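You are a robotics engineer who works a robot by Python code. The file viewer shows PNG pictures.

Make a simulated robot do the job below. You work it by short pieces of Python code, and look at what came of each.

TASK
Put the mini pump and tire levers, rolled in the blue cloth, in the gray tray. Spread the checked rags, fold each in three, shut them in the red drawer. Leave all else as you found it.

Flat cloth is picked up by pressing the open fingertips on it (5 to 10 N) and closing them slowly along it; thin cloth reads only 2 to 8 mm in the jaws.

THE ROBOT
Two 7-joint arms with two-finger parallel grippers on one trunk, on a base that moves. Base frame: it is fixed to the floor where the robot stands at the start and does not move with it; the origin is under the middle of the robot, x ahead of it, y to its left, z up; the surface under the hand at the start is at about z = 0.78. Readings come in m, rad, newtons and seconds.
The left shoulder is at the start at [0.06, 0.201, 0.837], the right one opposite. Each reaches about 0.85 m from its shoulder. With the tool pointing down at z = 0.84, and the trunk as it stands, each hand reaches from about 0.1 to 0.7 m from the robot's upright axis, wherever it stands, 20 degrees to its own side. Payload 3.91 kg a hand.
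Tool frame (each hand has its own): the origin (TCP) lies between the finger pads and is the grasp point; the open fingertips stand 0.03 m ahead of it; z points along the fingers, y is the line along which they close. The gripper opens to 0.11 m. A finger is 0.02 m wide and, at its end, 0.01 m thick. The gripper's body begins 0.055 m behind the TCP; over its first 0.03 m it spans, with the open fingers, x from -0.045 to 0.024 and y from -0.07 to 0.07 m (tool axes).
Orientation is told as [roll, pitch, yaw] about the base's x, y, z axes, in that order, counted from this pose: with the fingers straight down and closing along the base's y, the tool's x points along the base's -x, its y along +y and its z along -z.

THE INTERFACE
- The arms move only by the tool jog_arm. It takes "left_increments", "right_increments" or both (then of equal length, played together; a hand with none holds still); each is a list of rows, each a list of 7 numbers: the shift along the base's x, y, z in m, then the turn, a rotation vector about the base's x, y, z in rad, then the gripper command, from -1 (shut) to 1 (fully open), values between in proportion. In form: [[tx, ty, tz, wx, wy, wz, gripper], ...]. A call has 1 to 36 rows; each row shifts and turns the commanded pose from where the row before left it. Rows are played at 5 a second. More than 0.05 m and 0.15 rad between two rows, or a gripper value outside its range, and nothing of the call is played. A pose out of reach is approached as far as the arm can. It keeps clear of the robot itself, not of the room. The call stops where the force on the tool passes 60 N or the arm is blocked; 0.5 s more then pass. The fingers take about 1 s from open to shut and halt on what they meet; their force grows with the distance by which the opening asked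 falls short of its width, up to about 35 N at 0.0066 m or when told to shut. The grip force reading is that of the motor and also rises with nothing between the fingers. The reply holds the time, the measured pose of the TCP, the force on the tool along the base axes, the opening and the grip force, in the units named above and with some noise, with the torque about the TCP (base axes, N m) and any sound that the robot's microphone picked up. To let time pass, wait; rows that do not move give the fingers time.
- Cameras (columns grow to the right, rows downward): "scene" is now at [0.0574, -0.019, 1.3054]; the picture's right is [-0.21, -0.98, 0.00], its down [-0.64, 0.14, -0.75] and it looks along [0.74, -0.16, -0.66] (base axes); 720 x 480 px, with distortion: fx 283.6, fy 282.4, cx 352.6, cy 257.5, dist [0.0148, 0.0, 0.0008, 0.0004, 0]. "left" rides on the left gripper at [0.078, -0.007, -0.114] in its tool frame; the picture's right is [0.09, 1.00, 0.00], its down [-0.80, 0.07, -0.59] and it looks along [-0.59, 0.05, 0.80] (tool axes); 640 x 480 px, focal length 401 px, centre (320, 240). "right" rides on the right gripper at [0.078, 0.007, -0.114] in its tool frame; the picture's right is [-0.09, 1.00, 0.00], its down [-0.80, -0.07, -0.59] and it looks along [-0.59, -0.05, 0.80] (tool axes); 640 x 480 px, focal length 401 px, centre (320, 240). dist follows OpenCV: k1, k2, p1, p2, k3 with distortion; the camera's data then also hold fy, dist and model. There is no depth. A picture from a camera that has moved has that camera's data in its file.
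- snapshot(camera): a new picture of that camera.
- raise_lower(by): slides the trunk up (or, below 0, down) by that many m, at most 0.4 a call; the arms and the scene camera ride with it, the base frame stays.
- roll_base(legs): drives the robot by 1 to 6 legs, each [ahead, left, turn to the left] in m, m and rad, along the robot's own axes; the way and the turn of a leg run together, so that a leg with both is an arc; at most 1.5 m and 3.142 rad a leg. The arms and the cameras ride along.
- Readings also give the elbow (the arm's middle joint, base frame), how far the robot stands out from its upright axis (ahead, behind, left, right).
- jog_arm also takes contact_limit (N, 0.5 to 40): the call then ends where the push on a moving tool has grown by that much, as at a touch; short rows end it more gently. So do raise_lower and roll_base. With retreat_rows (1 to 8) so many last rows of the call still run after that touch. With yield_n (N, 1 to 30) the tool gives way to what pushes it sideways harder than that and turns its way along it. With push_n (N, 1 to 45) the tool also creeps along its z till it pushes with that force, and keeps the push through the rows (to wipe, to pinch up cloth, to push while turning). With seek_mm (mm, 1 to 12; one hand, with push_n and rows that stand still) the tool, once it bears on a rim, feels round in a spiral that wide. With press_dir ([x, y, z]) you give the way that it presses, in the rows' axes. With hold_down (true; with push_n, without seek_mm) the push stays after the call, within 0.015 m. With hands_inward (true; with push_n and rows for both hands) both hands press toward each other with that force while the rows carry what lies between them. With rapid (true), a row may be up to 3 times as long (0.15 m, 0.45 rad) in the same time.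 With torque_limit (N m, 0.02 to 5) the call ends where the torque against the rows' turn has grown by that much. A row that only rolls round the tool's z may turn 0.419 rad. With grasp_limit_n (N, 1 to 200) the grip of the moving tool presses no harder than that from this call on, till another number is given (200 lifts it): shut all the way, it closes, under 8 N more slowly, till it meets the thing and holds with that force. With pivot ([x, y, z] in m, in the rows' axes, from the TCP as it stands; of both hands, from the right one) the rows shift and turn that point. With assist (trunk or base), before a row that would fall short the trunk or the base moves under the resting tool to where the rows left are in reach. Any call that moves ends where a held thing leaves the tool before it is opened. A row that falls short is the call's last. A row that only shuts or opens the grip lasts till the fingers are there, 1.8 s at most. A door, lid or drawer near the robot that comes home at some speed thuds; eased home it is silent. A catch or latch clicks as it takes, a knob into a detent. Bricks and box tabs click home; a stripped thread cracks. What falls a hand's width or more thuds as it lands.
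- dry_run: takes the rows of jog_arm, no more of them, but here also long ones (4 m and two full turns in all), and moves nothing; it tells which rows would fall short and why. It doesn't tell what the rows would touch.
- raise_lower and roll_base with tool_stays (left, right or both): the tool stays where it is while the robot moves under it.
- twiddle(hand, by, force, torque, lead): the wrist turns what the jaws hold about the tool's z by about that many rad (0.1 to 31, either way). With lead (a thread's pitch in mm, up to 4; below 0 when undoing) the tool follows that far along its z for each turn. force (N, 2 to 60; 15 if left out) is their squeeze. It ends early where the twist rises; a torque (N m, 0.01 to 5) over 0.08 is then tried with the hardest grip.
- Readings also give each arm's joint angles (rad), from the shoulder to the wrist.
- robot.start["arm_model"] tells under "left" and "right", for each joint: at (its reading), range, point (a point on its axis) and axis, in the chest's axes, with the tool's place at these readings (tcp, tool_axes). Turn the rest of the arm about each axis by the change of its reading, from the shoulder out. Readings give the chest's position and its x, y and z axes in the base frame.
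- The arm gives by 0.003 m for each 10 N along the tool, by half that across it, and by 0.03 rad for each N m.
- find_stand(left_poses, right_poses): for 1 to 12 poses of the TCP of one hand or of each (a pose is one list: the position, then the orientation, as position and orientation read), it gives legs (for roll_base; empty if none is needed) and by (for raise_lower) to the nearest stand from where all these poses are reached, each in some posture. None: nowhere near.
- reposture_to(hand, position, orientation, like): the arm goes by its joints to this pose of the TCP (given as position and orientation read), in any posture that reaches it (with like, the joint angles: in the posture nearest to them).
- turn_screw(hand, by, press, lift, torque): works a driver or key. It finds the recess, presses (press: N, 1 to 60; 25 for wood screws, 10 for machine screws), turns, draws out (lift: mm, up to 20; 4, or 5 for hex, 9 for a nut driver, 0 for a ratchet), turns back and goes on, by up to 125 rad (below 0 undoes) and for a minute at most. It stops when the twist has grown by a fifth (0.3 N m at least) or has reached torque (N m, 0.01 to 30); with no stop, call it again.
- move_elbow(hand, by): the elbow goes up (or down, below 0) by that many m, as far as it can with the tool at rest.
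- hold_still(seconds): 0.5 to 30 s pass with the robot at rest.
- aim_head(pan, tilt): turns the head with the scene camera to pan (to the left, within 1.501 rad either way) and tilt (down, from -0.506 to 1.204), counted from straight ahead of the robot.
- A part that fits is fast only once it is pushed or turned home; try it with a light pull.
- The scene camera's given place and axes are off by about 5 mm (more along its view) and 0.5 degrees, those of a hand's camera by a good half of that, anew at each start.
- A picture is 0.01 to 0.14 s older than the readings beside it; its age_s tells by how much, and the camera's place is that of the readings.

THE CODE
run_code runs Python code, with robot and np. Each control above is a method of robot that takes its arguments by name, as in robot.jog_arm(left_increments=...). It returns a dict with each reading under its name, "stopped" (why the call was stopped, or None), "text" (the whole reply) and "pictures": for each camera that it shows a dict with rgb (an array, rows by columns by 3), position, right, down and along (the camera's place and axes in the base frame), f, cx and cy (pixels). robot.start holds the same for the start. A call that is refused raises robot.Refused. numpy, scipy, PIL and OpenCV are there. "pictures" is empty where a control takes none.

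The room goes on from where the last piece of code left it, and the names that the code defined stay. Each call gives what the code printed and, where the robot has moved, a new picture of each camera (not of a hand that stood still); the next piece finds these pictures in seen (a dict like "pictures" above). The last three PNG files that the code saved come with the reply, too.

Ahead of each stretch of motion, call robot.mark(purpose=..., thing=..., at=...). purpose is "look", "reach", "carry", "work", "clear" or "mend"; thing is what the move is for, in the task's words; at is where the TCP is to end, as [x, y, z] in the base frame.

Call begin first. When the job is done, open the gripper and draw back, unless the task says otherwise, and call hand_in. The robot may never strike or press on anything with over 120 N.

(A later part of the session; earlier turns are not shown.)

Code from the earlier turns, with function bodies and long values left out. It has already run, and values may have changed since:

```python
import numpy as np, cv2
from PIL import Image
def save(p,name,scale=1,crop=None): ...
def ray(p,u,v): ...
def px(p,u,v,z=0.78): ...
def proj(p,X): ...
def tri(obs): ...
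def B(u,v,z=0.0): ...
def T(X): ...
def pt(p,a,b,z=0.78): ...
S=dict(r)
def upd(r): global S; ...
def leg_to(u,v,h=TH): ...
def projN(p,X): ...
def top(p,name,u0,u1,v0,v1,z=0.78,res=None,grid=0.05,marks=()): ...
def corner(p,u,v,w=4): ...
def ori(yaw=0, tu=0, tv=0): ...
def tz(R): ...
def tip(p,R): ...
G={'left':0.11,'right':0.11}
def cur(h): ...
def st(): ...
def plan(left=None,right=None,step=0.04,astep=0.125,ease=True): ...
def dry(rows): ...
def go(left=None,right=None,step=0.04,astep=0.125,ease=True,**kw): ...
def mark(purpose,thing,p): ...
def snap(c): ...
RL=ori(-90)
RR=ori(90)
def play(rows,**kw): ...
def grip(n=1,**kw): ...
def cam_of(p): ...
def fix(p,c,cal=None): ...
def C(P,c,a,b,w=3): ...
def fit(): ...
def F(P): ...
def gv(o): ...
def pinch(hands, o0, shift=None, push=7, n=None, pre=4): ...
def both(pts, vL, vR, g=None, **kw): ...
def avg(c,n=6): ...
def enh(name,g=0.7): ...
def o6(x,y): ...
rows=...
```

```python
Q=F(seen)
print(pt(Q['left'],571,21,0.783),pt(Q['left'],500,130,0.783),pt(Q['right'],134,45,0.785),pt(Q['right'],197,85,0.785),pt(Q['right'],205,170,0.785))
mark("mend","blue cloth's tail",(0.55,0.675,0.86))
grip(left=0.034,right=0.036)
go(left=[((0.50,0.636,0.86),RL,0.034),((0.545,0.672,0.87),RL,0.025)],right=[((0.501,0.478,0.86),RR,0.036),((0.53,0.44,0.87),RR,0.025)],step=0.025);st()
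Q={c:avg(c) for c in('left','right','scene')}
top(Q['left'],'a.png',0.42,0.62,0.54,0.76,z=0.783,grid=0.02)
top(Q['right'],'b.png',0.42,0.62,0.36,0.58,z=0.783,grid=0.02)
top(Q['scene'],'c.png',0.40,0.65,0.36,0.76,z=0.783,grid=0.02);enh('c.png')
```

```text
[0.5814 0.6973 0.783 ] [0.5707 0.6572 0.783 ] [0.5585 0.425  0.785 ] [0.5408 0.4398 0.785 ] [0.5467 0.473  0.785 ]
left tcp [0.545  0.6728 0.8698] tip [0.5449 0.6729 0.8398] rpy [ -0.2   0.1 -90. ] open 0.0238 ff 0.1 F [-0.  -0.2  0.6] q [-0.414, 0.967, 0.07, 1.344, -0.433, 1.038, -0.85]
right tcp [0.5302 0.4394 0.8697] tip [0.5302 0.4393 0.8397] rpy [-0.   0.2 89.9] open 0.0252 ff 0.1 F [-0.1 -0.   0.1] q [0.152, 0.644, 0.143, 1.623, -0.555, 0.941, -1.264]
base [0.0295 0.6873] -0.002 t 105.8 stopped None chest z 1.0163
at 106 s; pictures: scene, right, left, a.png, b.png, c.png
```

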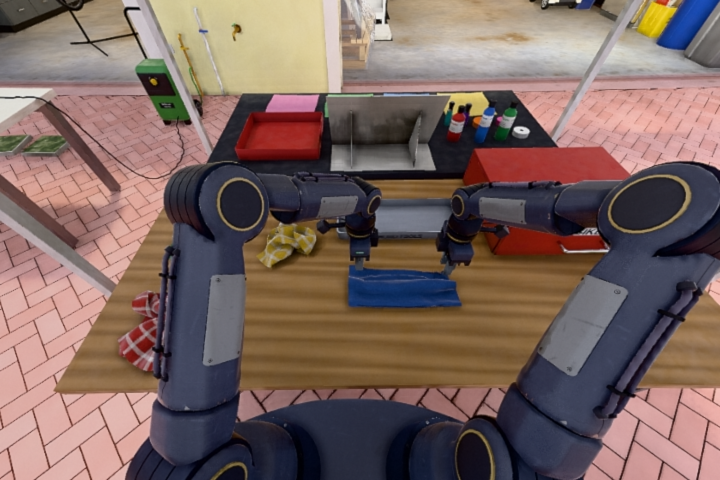

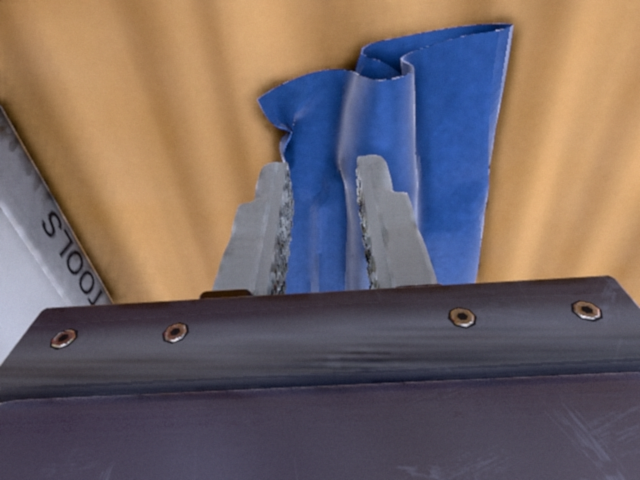

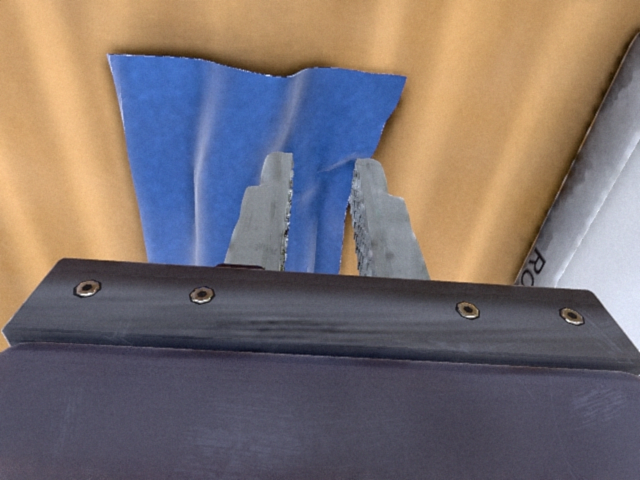

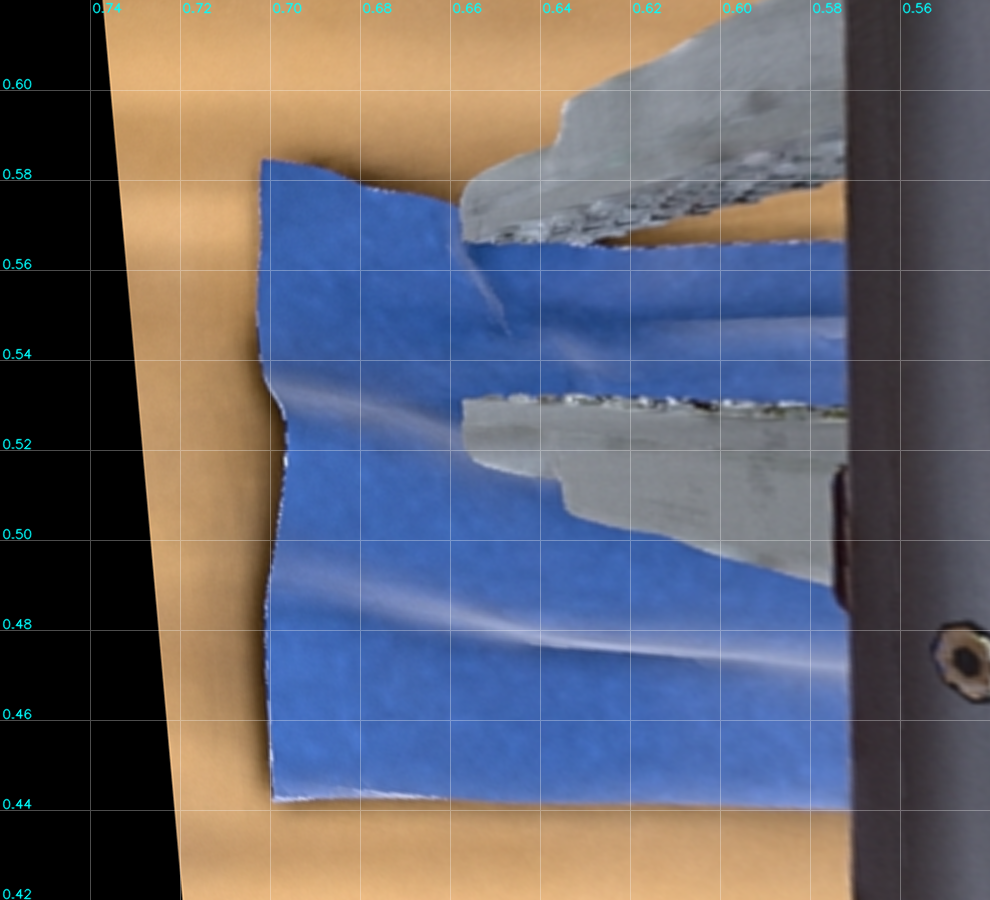

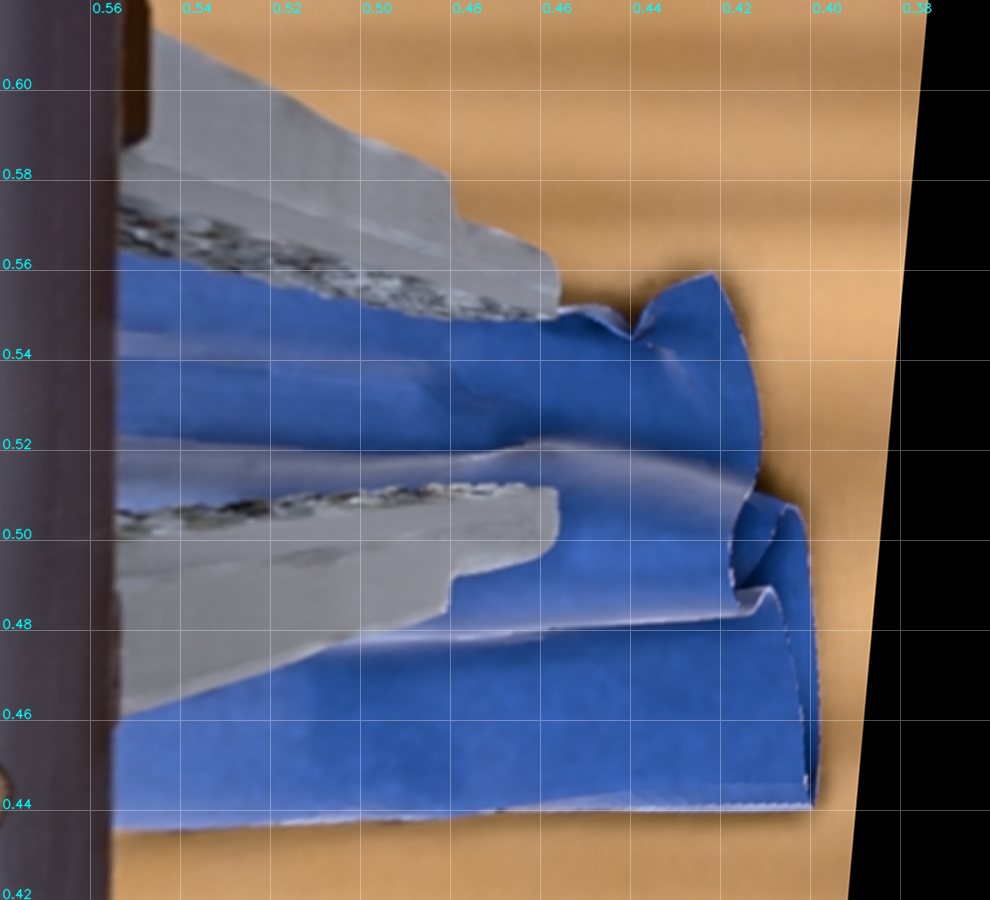

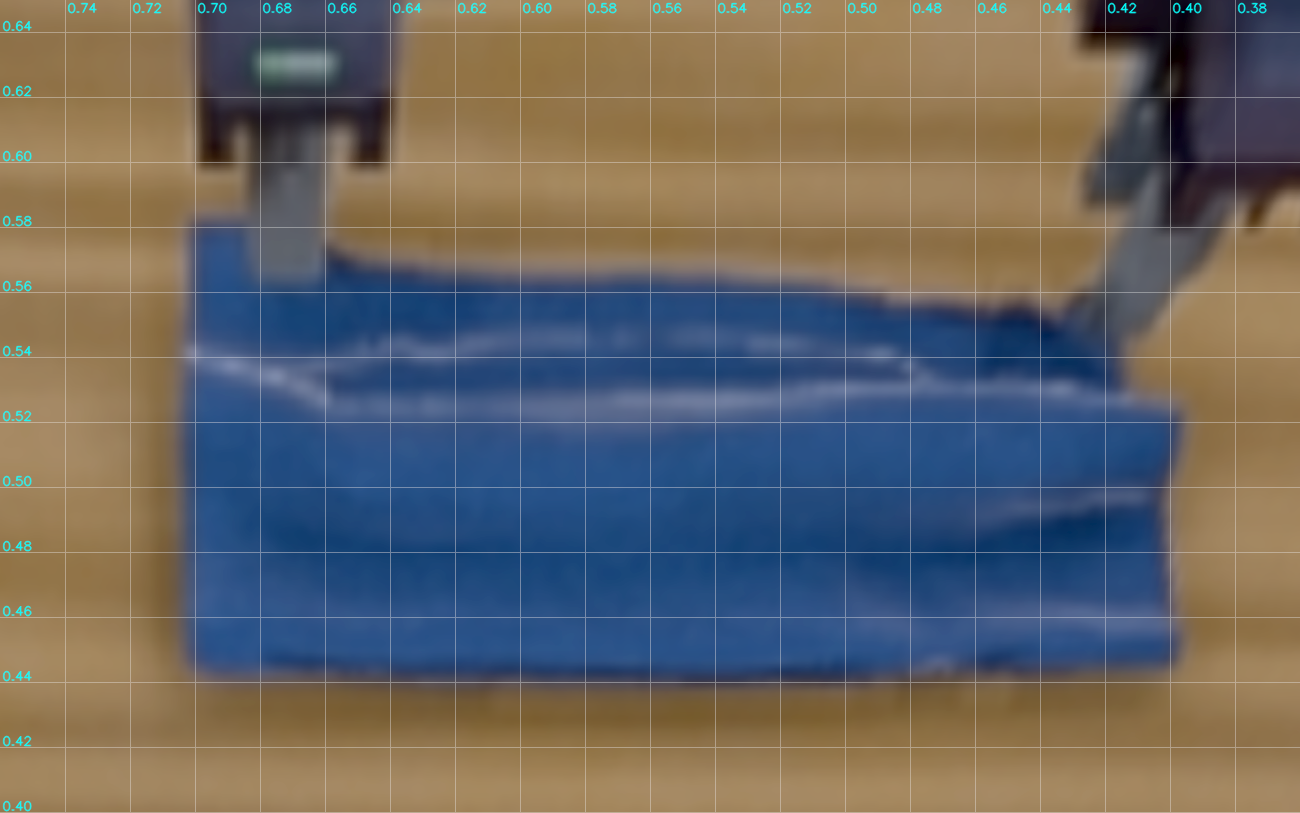

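```python
mark("mend","blue cloth's tail",(0.562,0.677,0.811))
go(left=[((0.562,0.677,0.835),RL,0.02),((0.562,0.677,0.8125),RL,0.02)],right=[((0.537,0.436,0.835),RR,0.02),((0.537,0.436,0.8125),RR,0.02)],step=0.02)
r=pinch(['left','right'],0.02,{'left':(-0.004,0,0),'right':(-0.002,0,0)},pre=3);st()
Pa={c:snap(c) for c in('left','right')}
Image.fromarray(np.hstack([Pa['left']['rgb'],Pa['right']['rgb']])).save('a.png')
if S['left_opening']>0.0008 and S['right_opening']>0.0008:
    path=[(0.545,0.835),(0.50,0.885),(0.435,0.905),(0.37,0.885)]
    go([((u+(0.008 if i==0 else 0),0.678,z+0.03),RL) for i,(u,z) in enumerate(path)],[((u-(0.012 if i==0 else 0),0.434,z+0.03),RR) for i,(u,z) in enumerate(path)],step=0.022);st()
```

```text
left tcp [0.5589 0.6767 0.8112] tip [0.5591 0.6767 0.7812] rpy [  0.4   0.  -90. ] open 0.0018 ff 34.7 F [1.9 0.6 7.6] q [-0.375, 1.086, 0.047, 1.312, -0.463, 0.93, -0.859]
right tcp [0.5356 0.4368 0.8119] tip [0.5359 0.4371 0.7819] rpy [-0.7 -0.4 90.5] open 0.0049 ff 3.7 F [ 1.4 -0.2  7.2] q [0.185, 0.761, 0.112, 1.623, -0.597, 0.801, -1.257]
base [0.0296 0.6873] -0.002 t 110.0 stopped None chest z 1.0164
left tcp [0.3692 0.6781 0.9119] tip [0.3689 0.6781 0.8819] rpy [ -0.5   0.  -90. ] open 0.0014 ff 34.8 F [-0.  -0.2  0.2] q [-0.599, 0.599, 0.113, 1.943, -0.422, 0.887, -0.553]
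right tcp [0.3691 0.4333 0.9132] tip [0.3689 0.4331 0.8832] rpy [ 0.5  0.3 89.5] open 0.0018 ff 34.6 F [-0.2 -0.1  0.3] q [0.187, 0.182, 0.154, 2.166, -0.517, 0.86, -1.244]
base [0.0295 0.6873] -0.002 t 113.2 stopped None chest z 1.0163
at 113 s; pictures: scene, right, left, a.png
```

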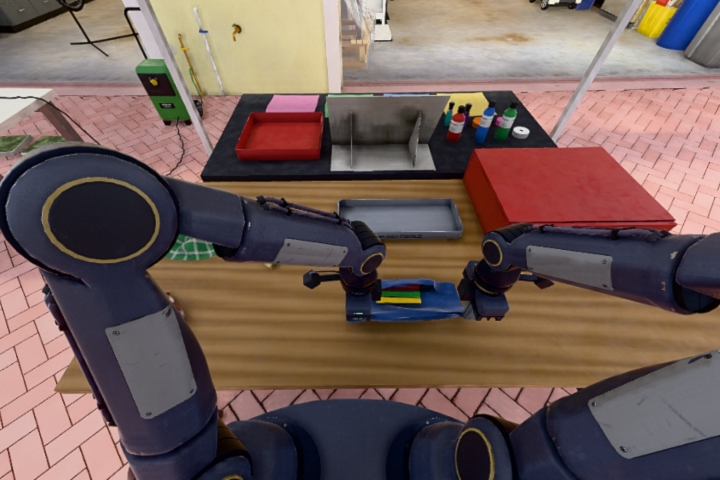

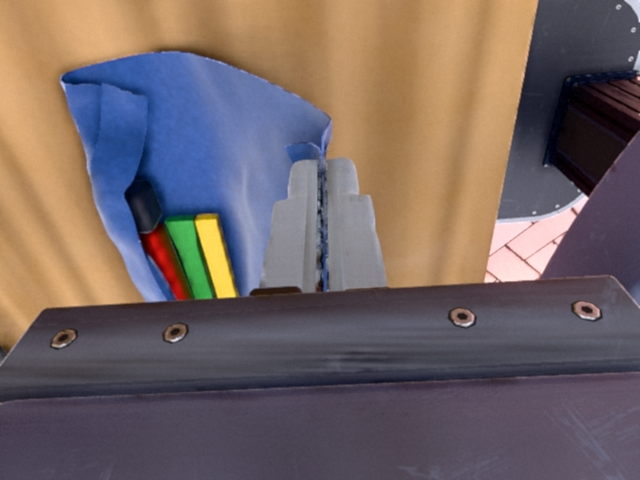

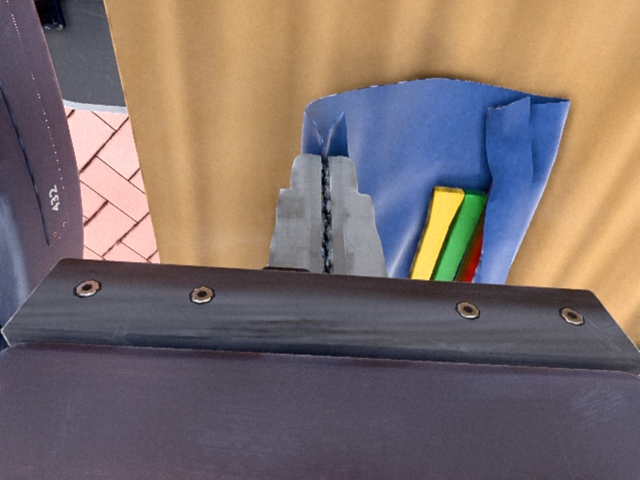

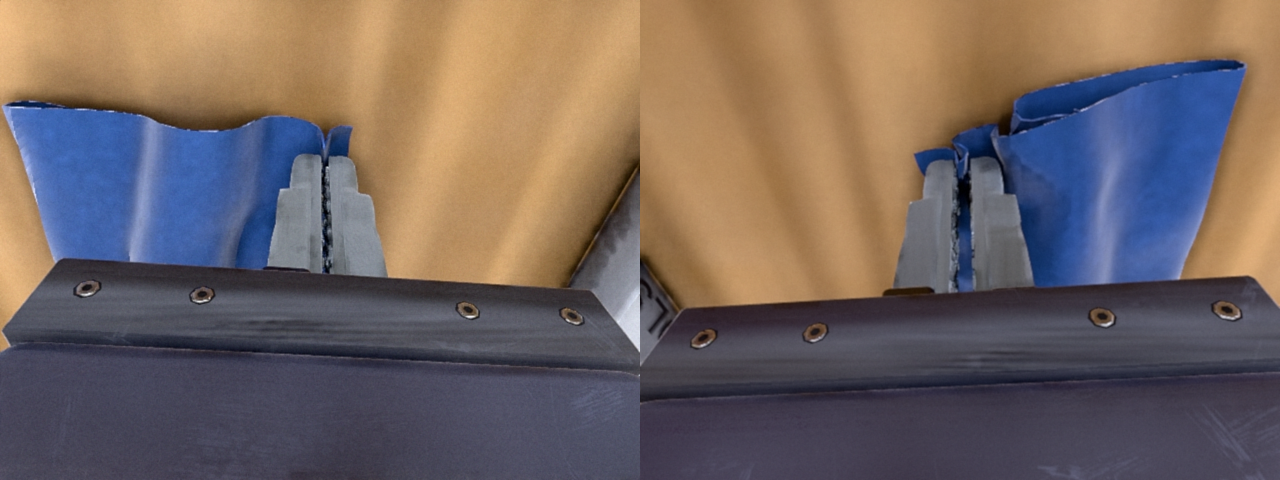

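```python
mark("mend","blue cloth's near edge",(0.305,0.678,0.812))
go([((0.325,0.679,0.865),RL),((0.303,0.68,0.822),RL),((0.300,0.68,0.8125),RL)],[((0.325,0.432,0.865),RR),((0.303,0.43,0.822),RR),((0.300,0.43,0.8125),RR)],step=0.02)
def unpinch(hands,o1,shift=None,push=2.5,n=None,pre=3):
    rows={}
    for h in hands:
        o0=G[h];m=n or max(3,int(round((o1-o0)/0.007)))
        d=B(*shift[h])/m if shift and h in shift else np.zeros(3)
        rows[h]=[[0,0,0,0,0,0,gv(o0)]]*pre+[[float(d[0]),float(d[1]),float(d[2]),0,0,0,gv(o0+(o1-o0)*(i+1)/m)] for i in range(m)]+[[0,0,0,0,0,0,gv(o1)]]
    return play(rows,push_n=push)
unpinch(['left','right'],0.026,{'left':(-0.012,0,0),'right':(-0.012,0,0)},n=3,pre=2);st()
Pa={c:snap(c) for c in('left','right')}
Image.fromarray(np.hstack([Pa['left']['rgb'],Pa['right']['rgb']])).save('c.png')
mark("mend","mini pump",(0.50,0.55,0.87))
go([((0.292,0.68,0.85),RL),((0.40,0.72,0.885),RL,0.02),((0.46,0.735,0.885),RL,0.012)],[((0.292,0.43,0.85),RR),((0.42,0.50,0.875),RR,0.04),((0.50,0.545,0.87),RR,0.045)],step=0.035);st()
Q={c:avg(c) for c in('left','right','scene')}
top(Q['right'],'a.png',0.42,0.56,0.46,0.68,z=0.79,grid=0.01)
top(Q['scene'],'b.png',0.24,0.60,0.34,0.78,z=0.785,grid=0.02);enh('b.png')
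```

```text
left tcp [0.2873 0.6801 0.8129] tip [0.2874 0.6801 0.7829] rpy [  0.3   0.  -90. ] open 0.0255 ff 0.1 F [0.  0.  0.2] q [-0.798, 0.784, -0.017, 2.225, -0.579, 0.443, -0.225]
right tcp [0.2873 0.4304 0.8128] tip [0.2873 0.4306 0.7828] rpy [ 0.1 -0.3 90.2] open 0.0259 ff 0.3 F [-0.2 -0.1  0.7] q [0.187, 0.34, -0.079, 2.494, -0.974, 0.374, -0.908]
base [0.0295 0.6873] -0.002 t 116.6 stopped None chest z 1.0163
left tcp [0.4607 0.7343 0.884 ] tip [0.4606 0.7343 0.854 ] rpy [ -0.3  -0.1 -90. ] open 0.0136 ff 0.0 F [-0.1 -0.1  0.2] q [-0.374, 0.695, 0.073, 1.777, -0.473, 0.887, -0.794]
right tcp [0.5003 0.5456 0.8695] tip [0.5004 0.5456 0.8395] rpy [-0.3  0.  90.2] open 0.0444 ff 0.0 F [-0.4 -0.2  0.3] q [-0.051, 0.67, 0.18, 1.744, -0.599, 0.897, -0.963]
base [0.0295 0.6873] -0.002 t 119.5 stopped None chest z 1.0163
at 119 s; pictures: scene, right, left, c.png, a.png, b.png
```

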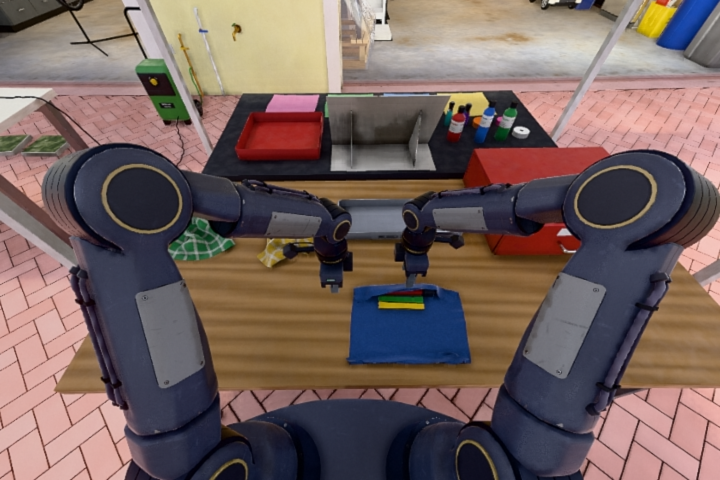

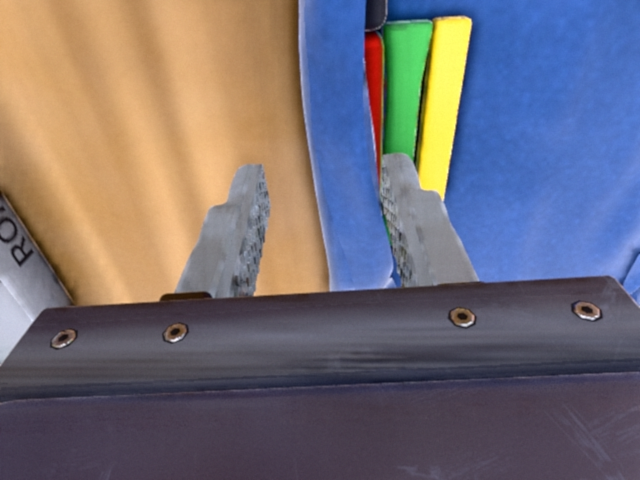

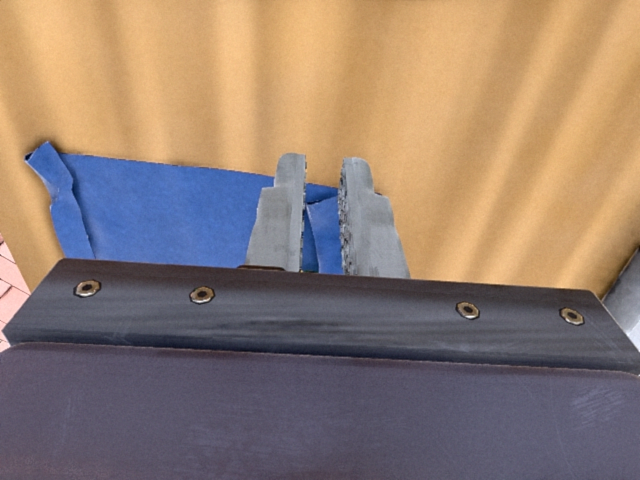

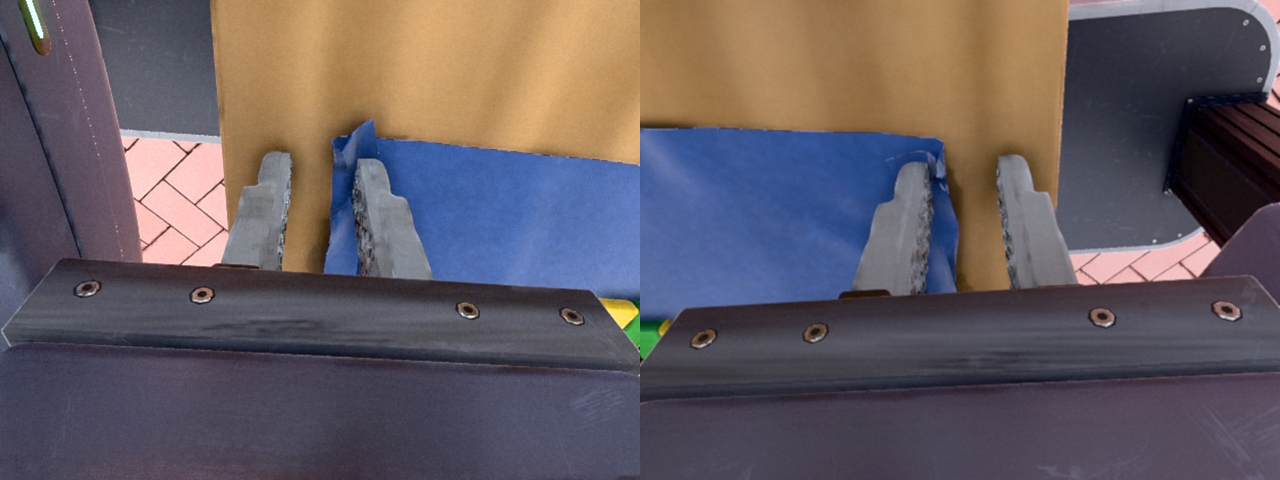

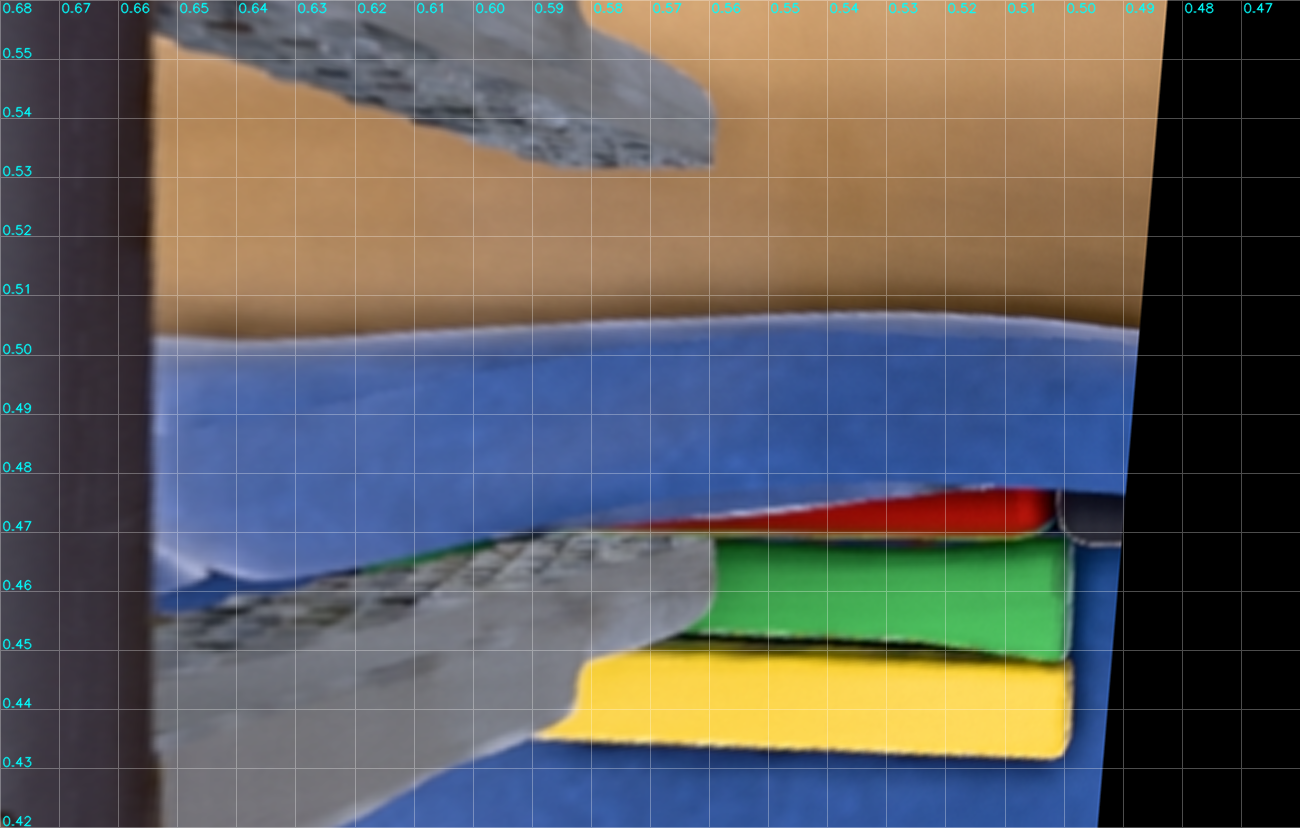

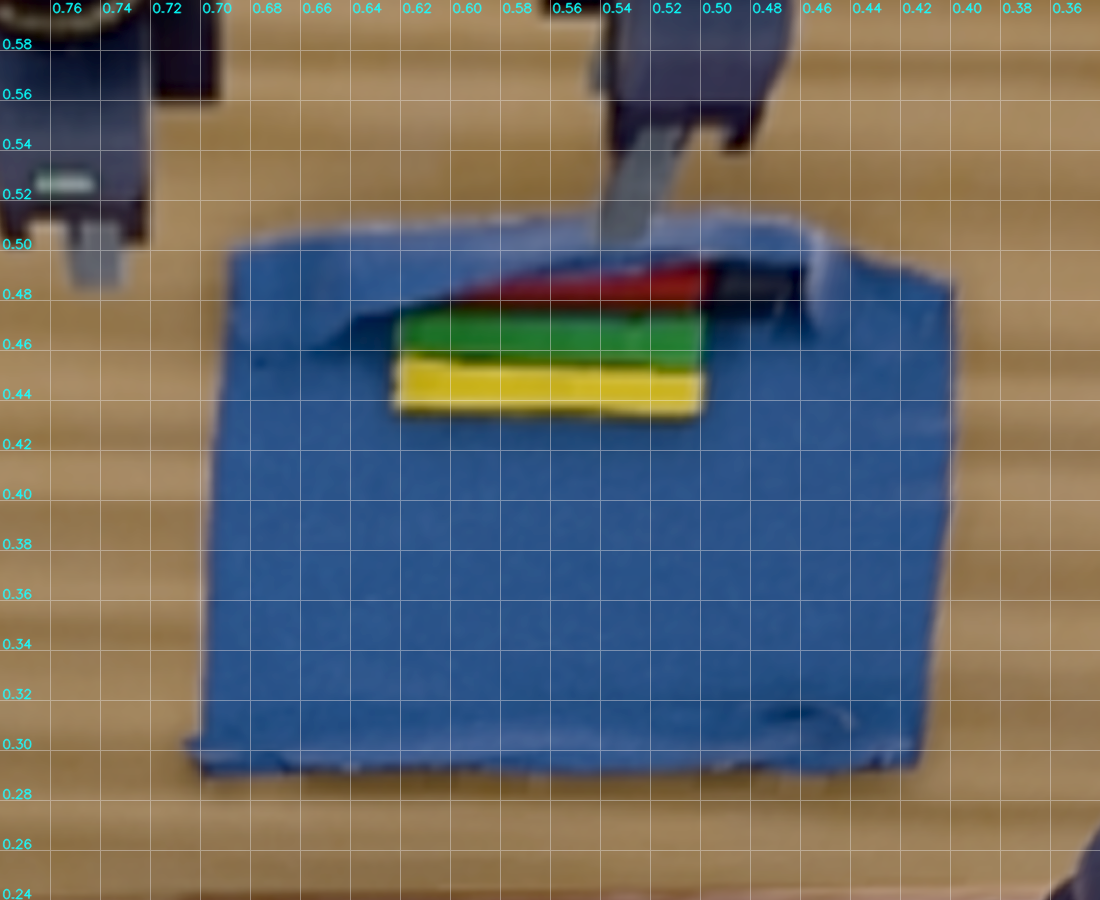

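```python
mark("mend","mini pump",(0.451,0.55,0.83))
go(right=[((0.489,0.55,0.85),RR,0.047),((0.488,0.55,0.8228),RR,0.047)],step=0.015)
play(plan(right=[((0.4815,0.55,0.8228),RR,0.024),(None,None,0.0)],step=0.002),grasp_limit_n=20);grip(right=0);st()
if 0.02<S['right_opening']<0.03:
    go(right=[((0.479,0.55,0.835),RR),((0.455,0.55,0.838),RR),((0.451,0.55,0.835),RR)],step=0.01)
    go(right=[((0.451,0.55,0.824),RR)],step=0.003,ease=False,contact_limit=2);st()
```

```text
left tcp [0.4607 0.7344 0.8841] tip [0.4605 0.7344 0.8541] rpy [ -0.3  -0.1 -90. ] open 0.0136 ff 0.1 F [-0.5 -0.1  0.1] q [-0.374, 0.695, 0.075, 1.777, -0.473, 0.887, -0.794]
right tcp [0.4818 0.5502 0.823 ] tip [0.4815 0.5501 0.793 ] rpy [ 0.5  0.2 90.1] open 0.0227 ff 21.0 F [-0.3 -0.2 -0.6] q [-0.061, 0.744, 0.133, 1.817, -0.656, 0.768, -0.89]
base [0.0295 0.6873] -0.002 t 132.4 stopped None chest z 1.0163
  >> stopped in row 4 (right hand): the force on the tool changed by as much as was asked; the commanded pose now lies on the row's line, as far along as the tool got
left tcp [0.4608 0.7345 0.884 ] tip [0.4606 0.7344 0.854 ] rpy [ -0.3  -0.1 -90. ] open 0.0136 ff 0.0 F [ 0.  -0.1  0. ] q [-0.374, 0.695, 0.075, 1.775, -0.473, 0.887, -0.794]
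right tcp [0.4514 0.5507 0.8308] tip [0.4514 0.5506 0.8008] rpy [-0.   0.1 90.1] open 0.0227 ff 20.4 F [-0.1  0.1  0. ] q [-0.086, 0.672, 0.126, 1.936, -0.67, 0.723, -0.836]
base [0.0295 0.6873] -0.002 t 135.5 stopped stopped in row 4 (right hand): the force on the tool changed by as much as was asked; the commanded pose now lies on the row's line, as far along as the tool got chest z 1.0162
at 136 s; pictures: scene, right
```

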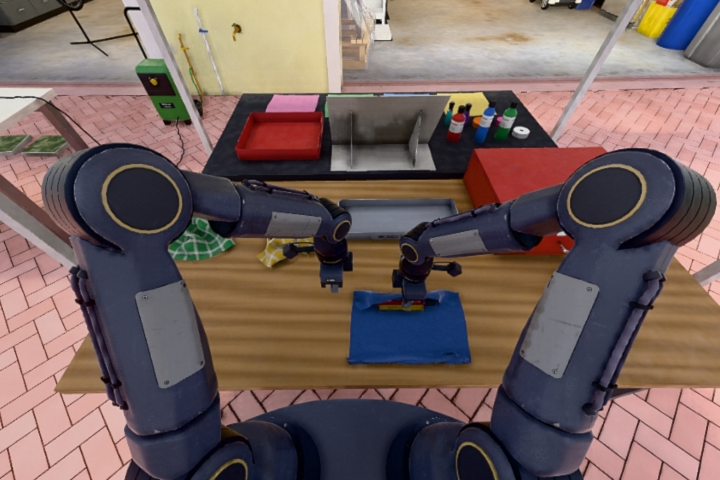

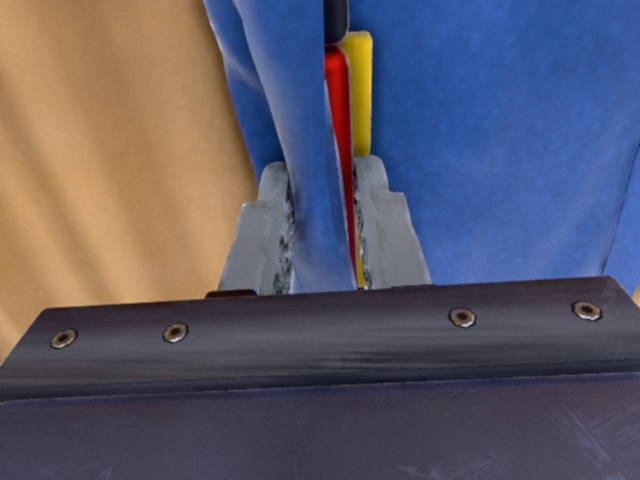

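```python
mark("mend","blue cloth's first flap",(0.455,0.425,0.86))
grip(right=0.034)
go([None,((0.46,0.70,0.875),RL,0.012),((0.46,0.675,0.86),RL,0.012)],[((0.451,0.55,0.868),RR,0.034),((0.455,0.45,0.875),RR,0.016),((0.455,0.425,0.86),RR,0.012)],step=0.03);st()
Q={c:avg(c) for c in('left','right','scene')}
a=Q['left']['rgb'][20:280,200:460];b=Q['right']['rgb'][20:280,200:460]
Image.fromarray(cv2.resize(np.hstack([a,b]),None,fx=2.8,fy=2.8,interpolation=cv2.INTER_CUBIC)).save('a.png')
top(Q['scene'],'b.png',0.38,0.54,0.36,0.74,z=0.785,grid=0.02);enh('b.png')
```

```text
left tcp [0.4599 0.6749 0.86  ] tip [0.4599 0.6749 0.83  ] rpy [  0.1   0.  -90. ] open 0.0136 ff 0.2 F [-0.2 -0.1  0.1] q [-0.476, 0.834, 0.075, 1.693, -0.48, 0.859, -0.677]
right tcp [0.4551 0.4241 0.8607] tip [0.455  0.4242 0.8307] rpy [ 0.1 -0.1 89.6] open 0.0119 ff 0.1 F [-0.2  0.1  0.4] q [0.216, 0.49, 0.131, 1.911, -0.588, 0.798, -1.239]
base [0.0295 0.6873] -0.002 t 138.7 stopped None chest z 1.0163
at 139 s; pictures: scene, right, left, a.png, b.png
```

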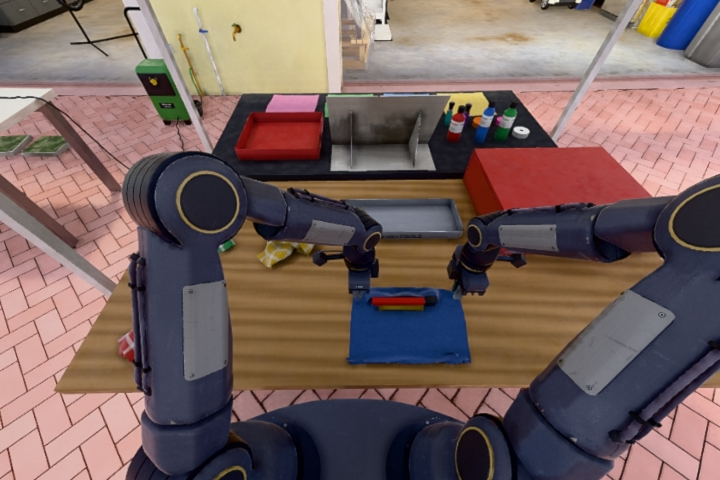

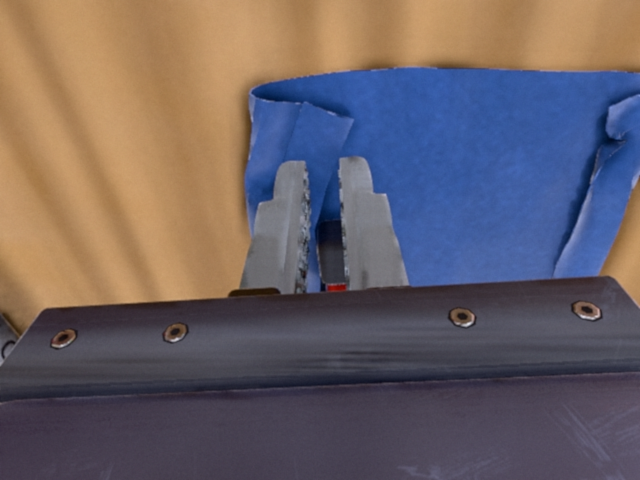

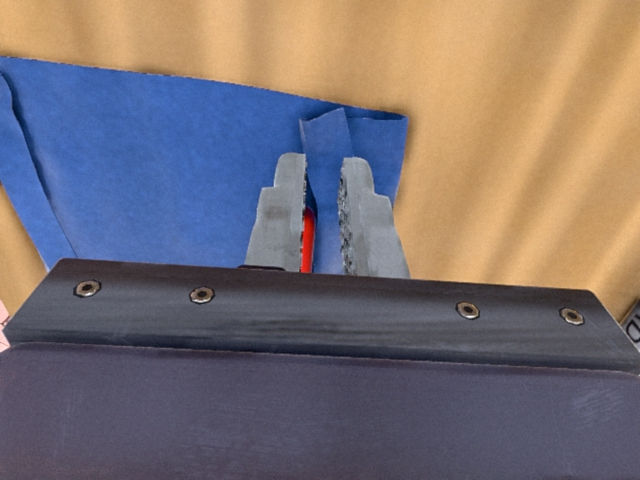

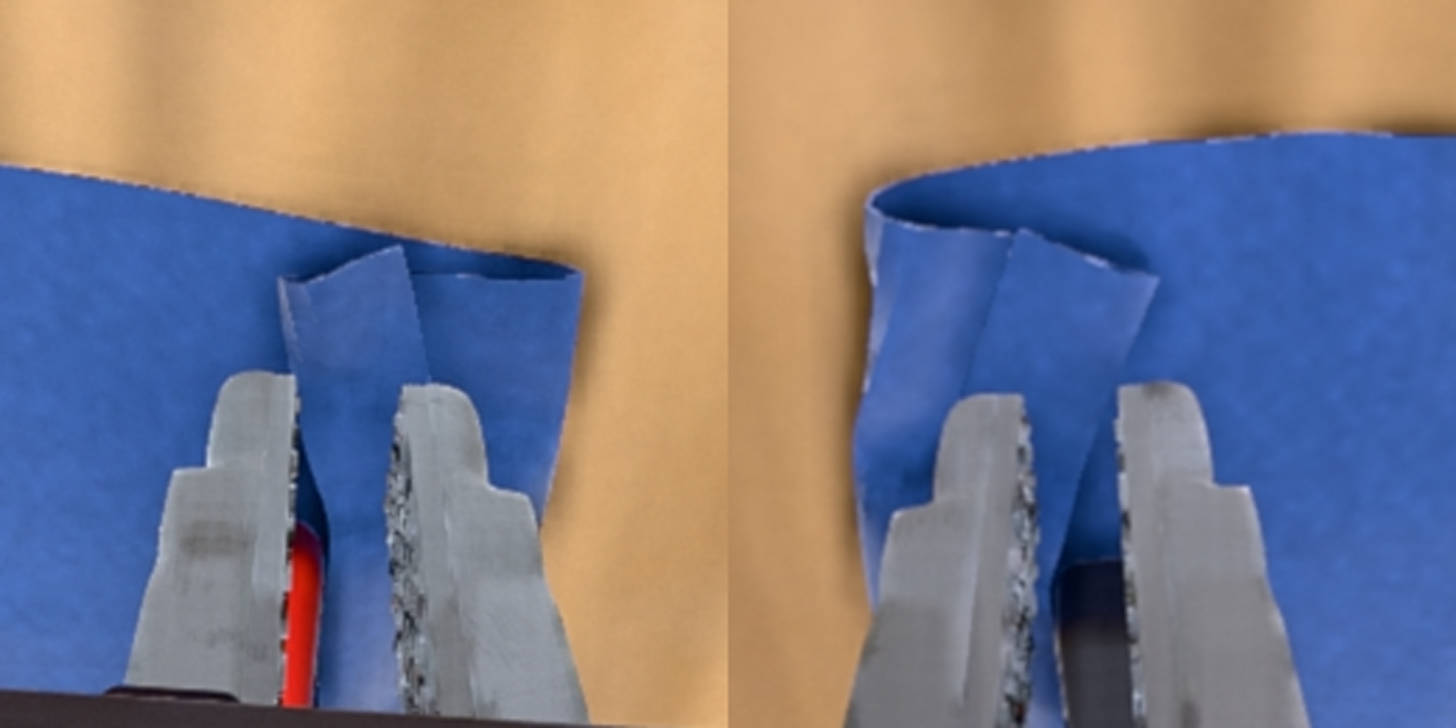

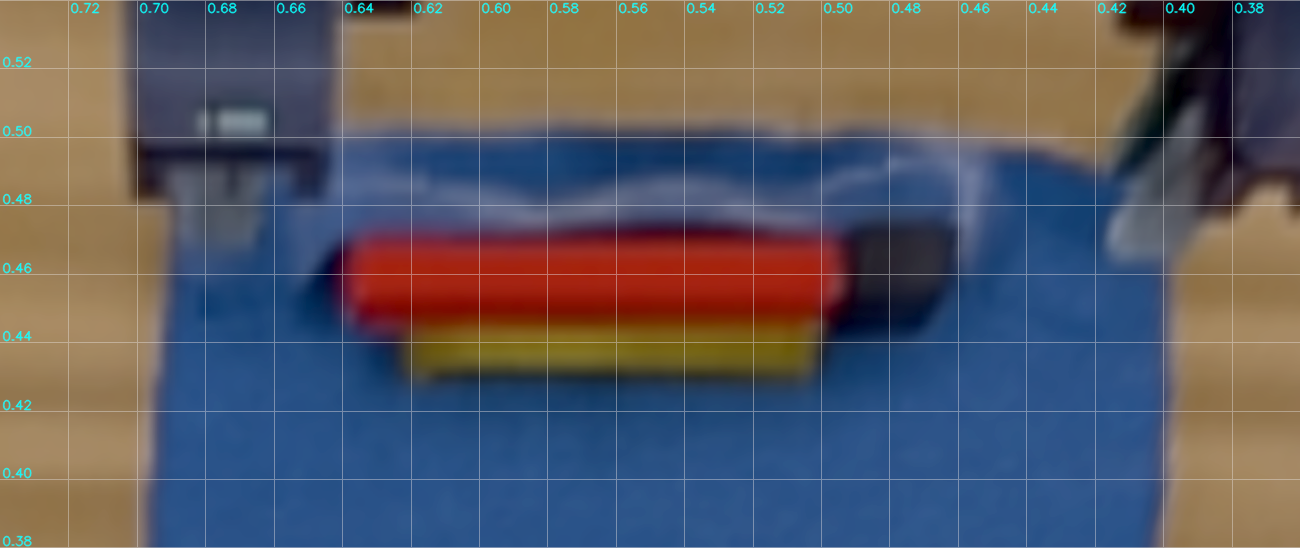

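```python
for z in (0.786,0.79):
    print(z,'L',[pt(Q['left'],x,y,z) for x,y in((300,119),(303,140),(343,108),(350,145))],'R',[pt(Q['right'],x,y,z) for x,y in((305,102),(292,140),(354,119),(345,148))])
mark("mend","blue cloth's first flap",(0.447,0.677,0.8135))
go([((0.460,0.677,0.83),RL,0.034),((0.460,0.677,0.8137),RL,0.034)],[((0.460,0.426,0.83),RR,0.034),((0.460,0.426,0.8137),RR,0.034)],step=0.012)
grip(left=0.034,right=0.034);st()
Q={c:avg(c,3) for c in('left','right')}
def pair(Q,name,box=(200,20,460,280),k=2.8):
    x0,y0,x1,y1=box
    Image.fromarray(cv2.resize(np.hstack([Q[c]['rgb'][y0:y1,x0:x1] for c in('left','right')]),None,fx=k,fy=k,interpolation=cv2.INTER_CUBIC)).save(name)
pair(Q,'a.png')
```

```text
0.786 L [array([0.45  , 0.6831, 0.786 ]), array([0.4521, 0.6725, 0.786 ]), array([0.4701, 0.6902, 0.786 ]), array([0.4759, 0.672 , 0.786 ])] R [array([0.4599, 0.4064, 0.786 ]), array([0.4685, 0.4242, 0.786 ]), array([0.4376, 0.4166, 0.786 ]), array([0.4427, 0.4309, 0.786 ])]
0.79 L [array([0.45  , 0.6846, 0.79  ]), array([0.4521, 0.6742, 0.79  ]), array([0.4697, 0.6915, 0.79  ]), array([0.4754, 0.6737, 0.79  ])] R [array([0.4597, 0.4051, 0.79  ]), array([0.468 , 0.4226, 0.79  ]), array([0.4378, 0.4151, 0.79  ]), array([0.4428, 0.4291, 0.79  ])]
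left tcp [0.4602 0.6776 0.814 ] tip [0.4602 0.6776 0.784 ] rpy [  0.   0. -90.] open 0.0336 ff 0.0 F [-0.1  0.5  0.2] q [-0.463, 0.927, 0.044, 1.707, -0.517, 0.747, -0.654]
right tcp [0.4606 0.4262 0.8138] tip [0.4605 0.4263 0.7838] rpy [ 0.2 -0.2 90.2] open 0.0339 ff 0.2 F [-0.4  0.5  1.1] q [0.218, 0.613, 0.087, 1.902, -0.651, 0.684, -1.199]
base [0.0295 0.6873] -0.002 t 140.5 stopped None chest z 1.0163
at 141 s; pictures: scene, right, left, a.png
```

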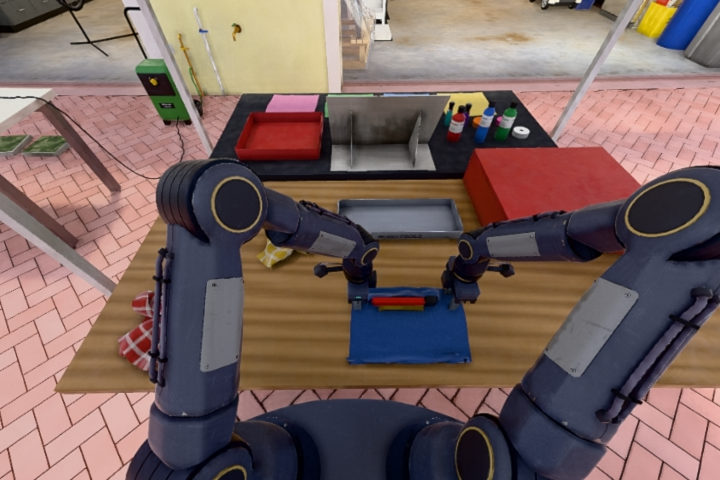

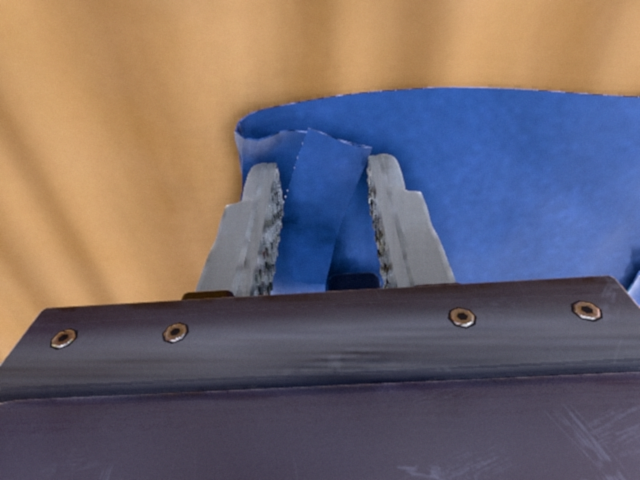

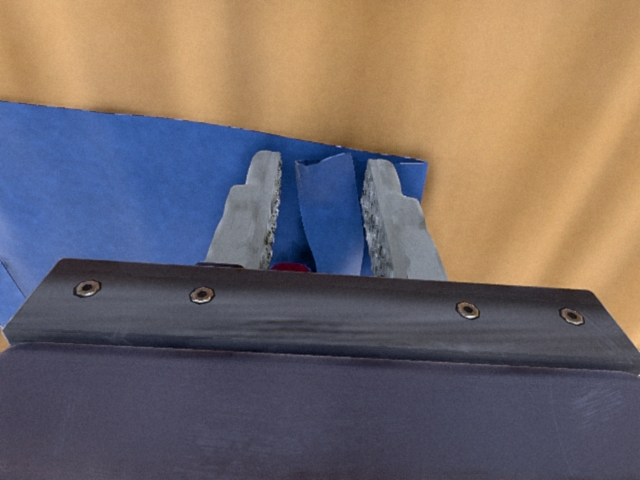

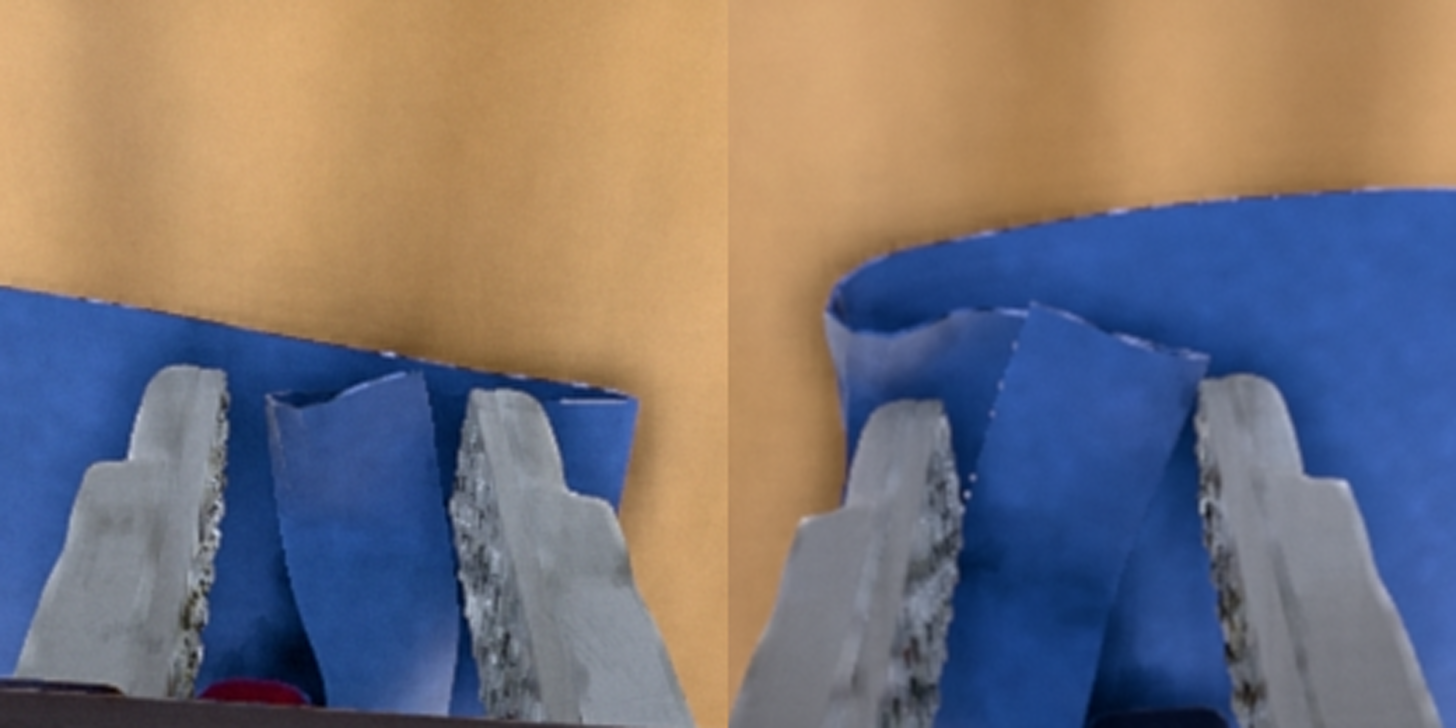

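```python
def close_slow(hands,shift=None,n=6,lim=200):
    rows={}
    for h in hands:
        o0=G[h];d=B(*shift[h])/n if shift and h in shift else np.zeros(3)
        rows[h]=[[float(d[0]),float(d[1]),float(d[2]),0,0,0,gv(o0*(1-(i+1)/n))] for i in range(n)]+[[0,0,0,0,0,0,-1.0]]*3
    return play(rows,grasp_limit_n=lim)
close_slow(['left','right'],{'left':(-0.007,0,0),'right':(-0.011,0,0.0004)});st()
Q={c:avg(c,3) for c in('left','right')};pair(Q,'a.png')
```

```text
left tcp [0.4536 0.6775 0.8138] tip [0.4535 0.6776 0.7838] rpy [ -0.2   0.2 -90. ] open 0.0018 ff 13.0 F [-0.   0.1 -0.2] q [-0.471, 0.92, 0.042, 1.726, -0.517, 0.742, -0.642]
right tcp [0.4495 0.4265 0.8142] tip [0.4495 0.4267 0.7842] rpy [ 0.1 -0.4 90.2] open 0.0 ff 26.8 F [-0.4 -0.   0.2] q [0.22, 0.592, 0.082, 1.946, -0.658, 0.661, -1.189]
base [0.0295 0.6873] -0.002 t 142.4 stopped None chest z 1.0163
at 142 s; pictures: scene, right, left, a.png
```

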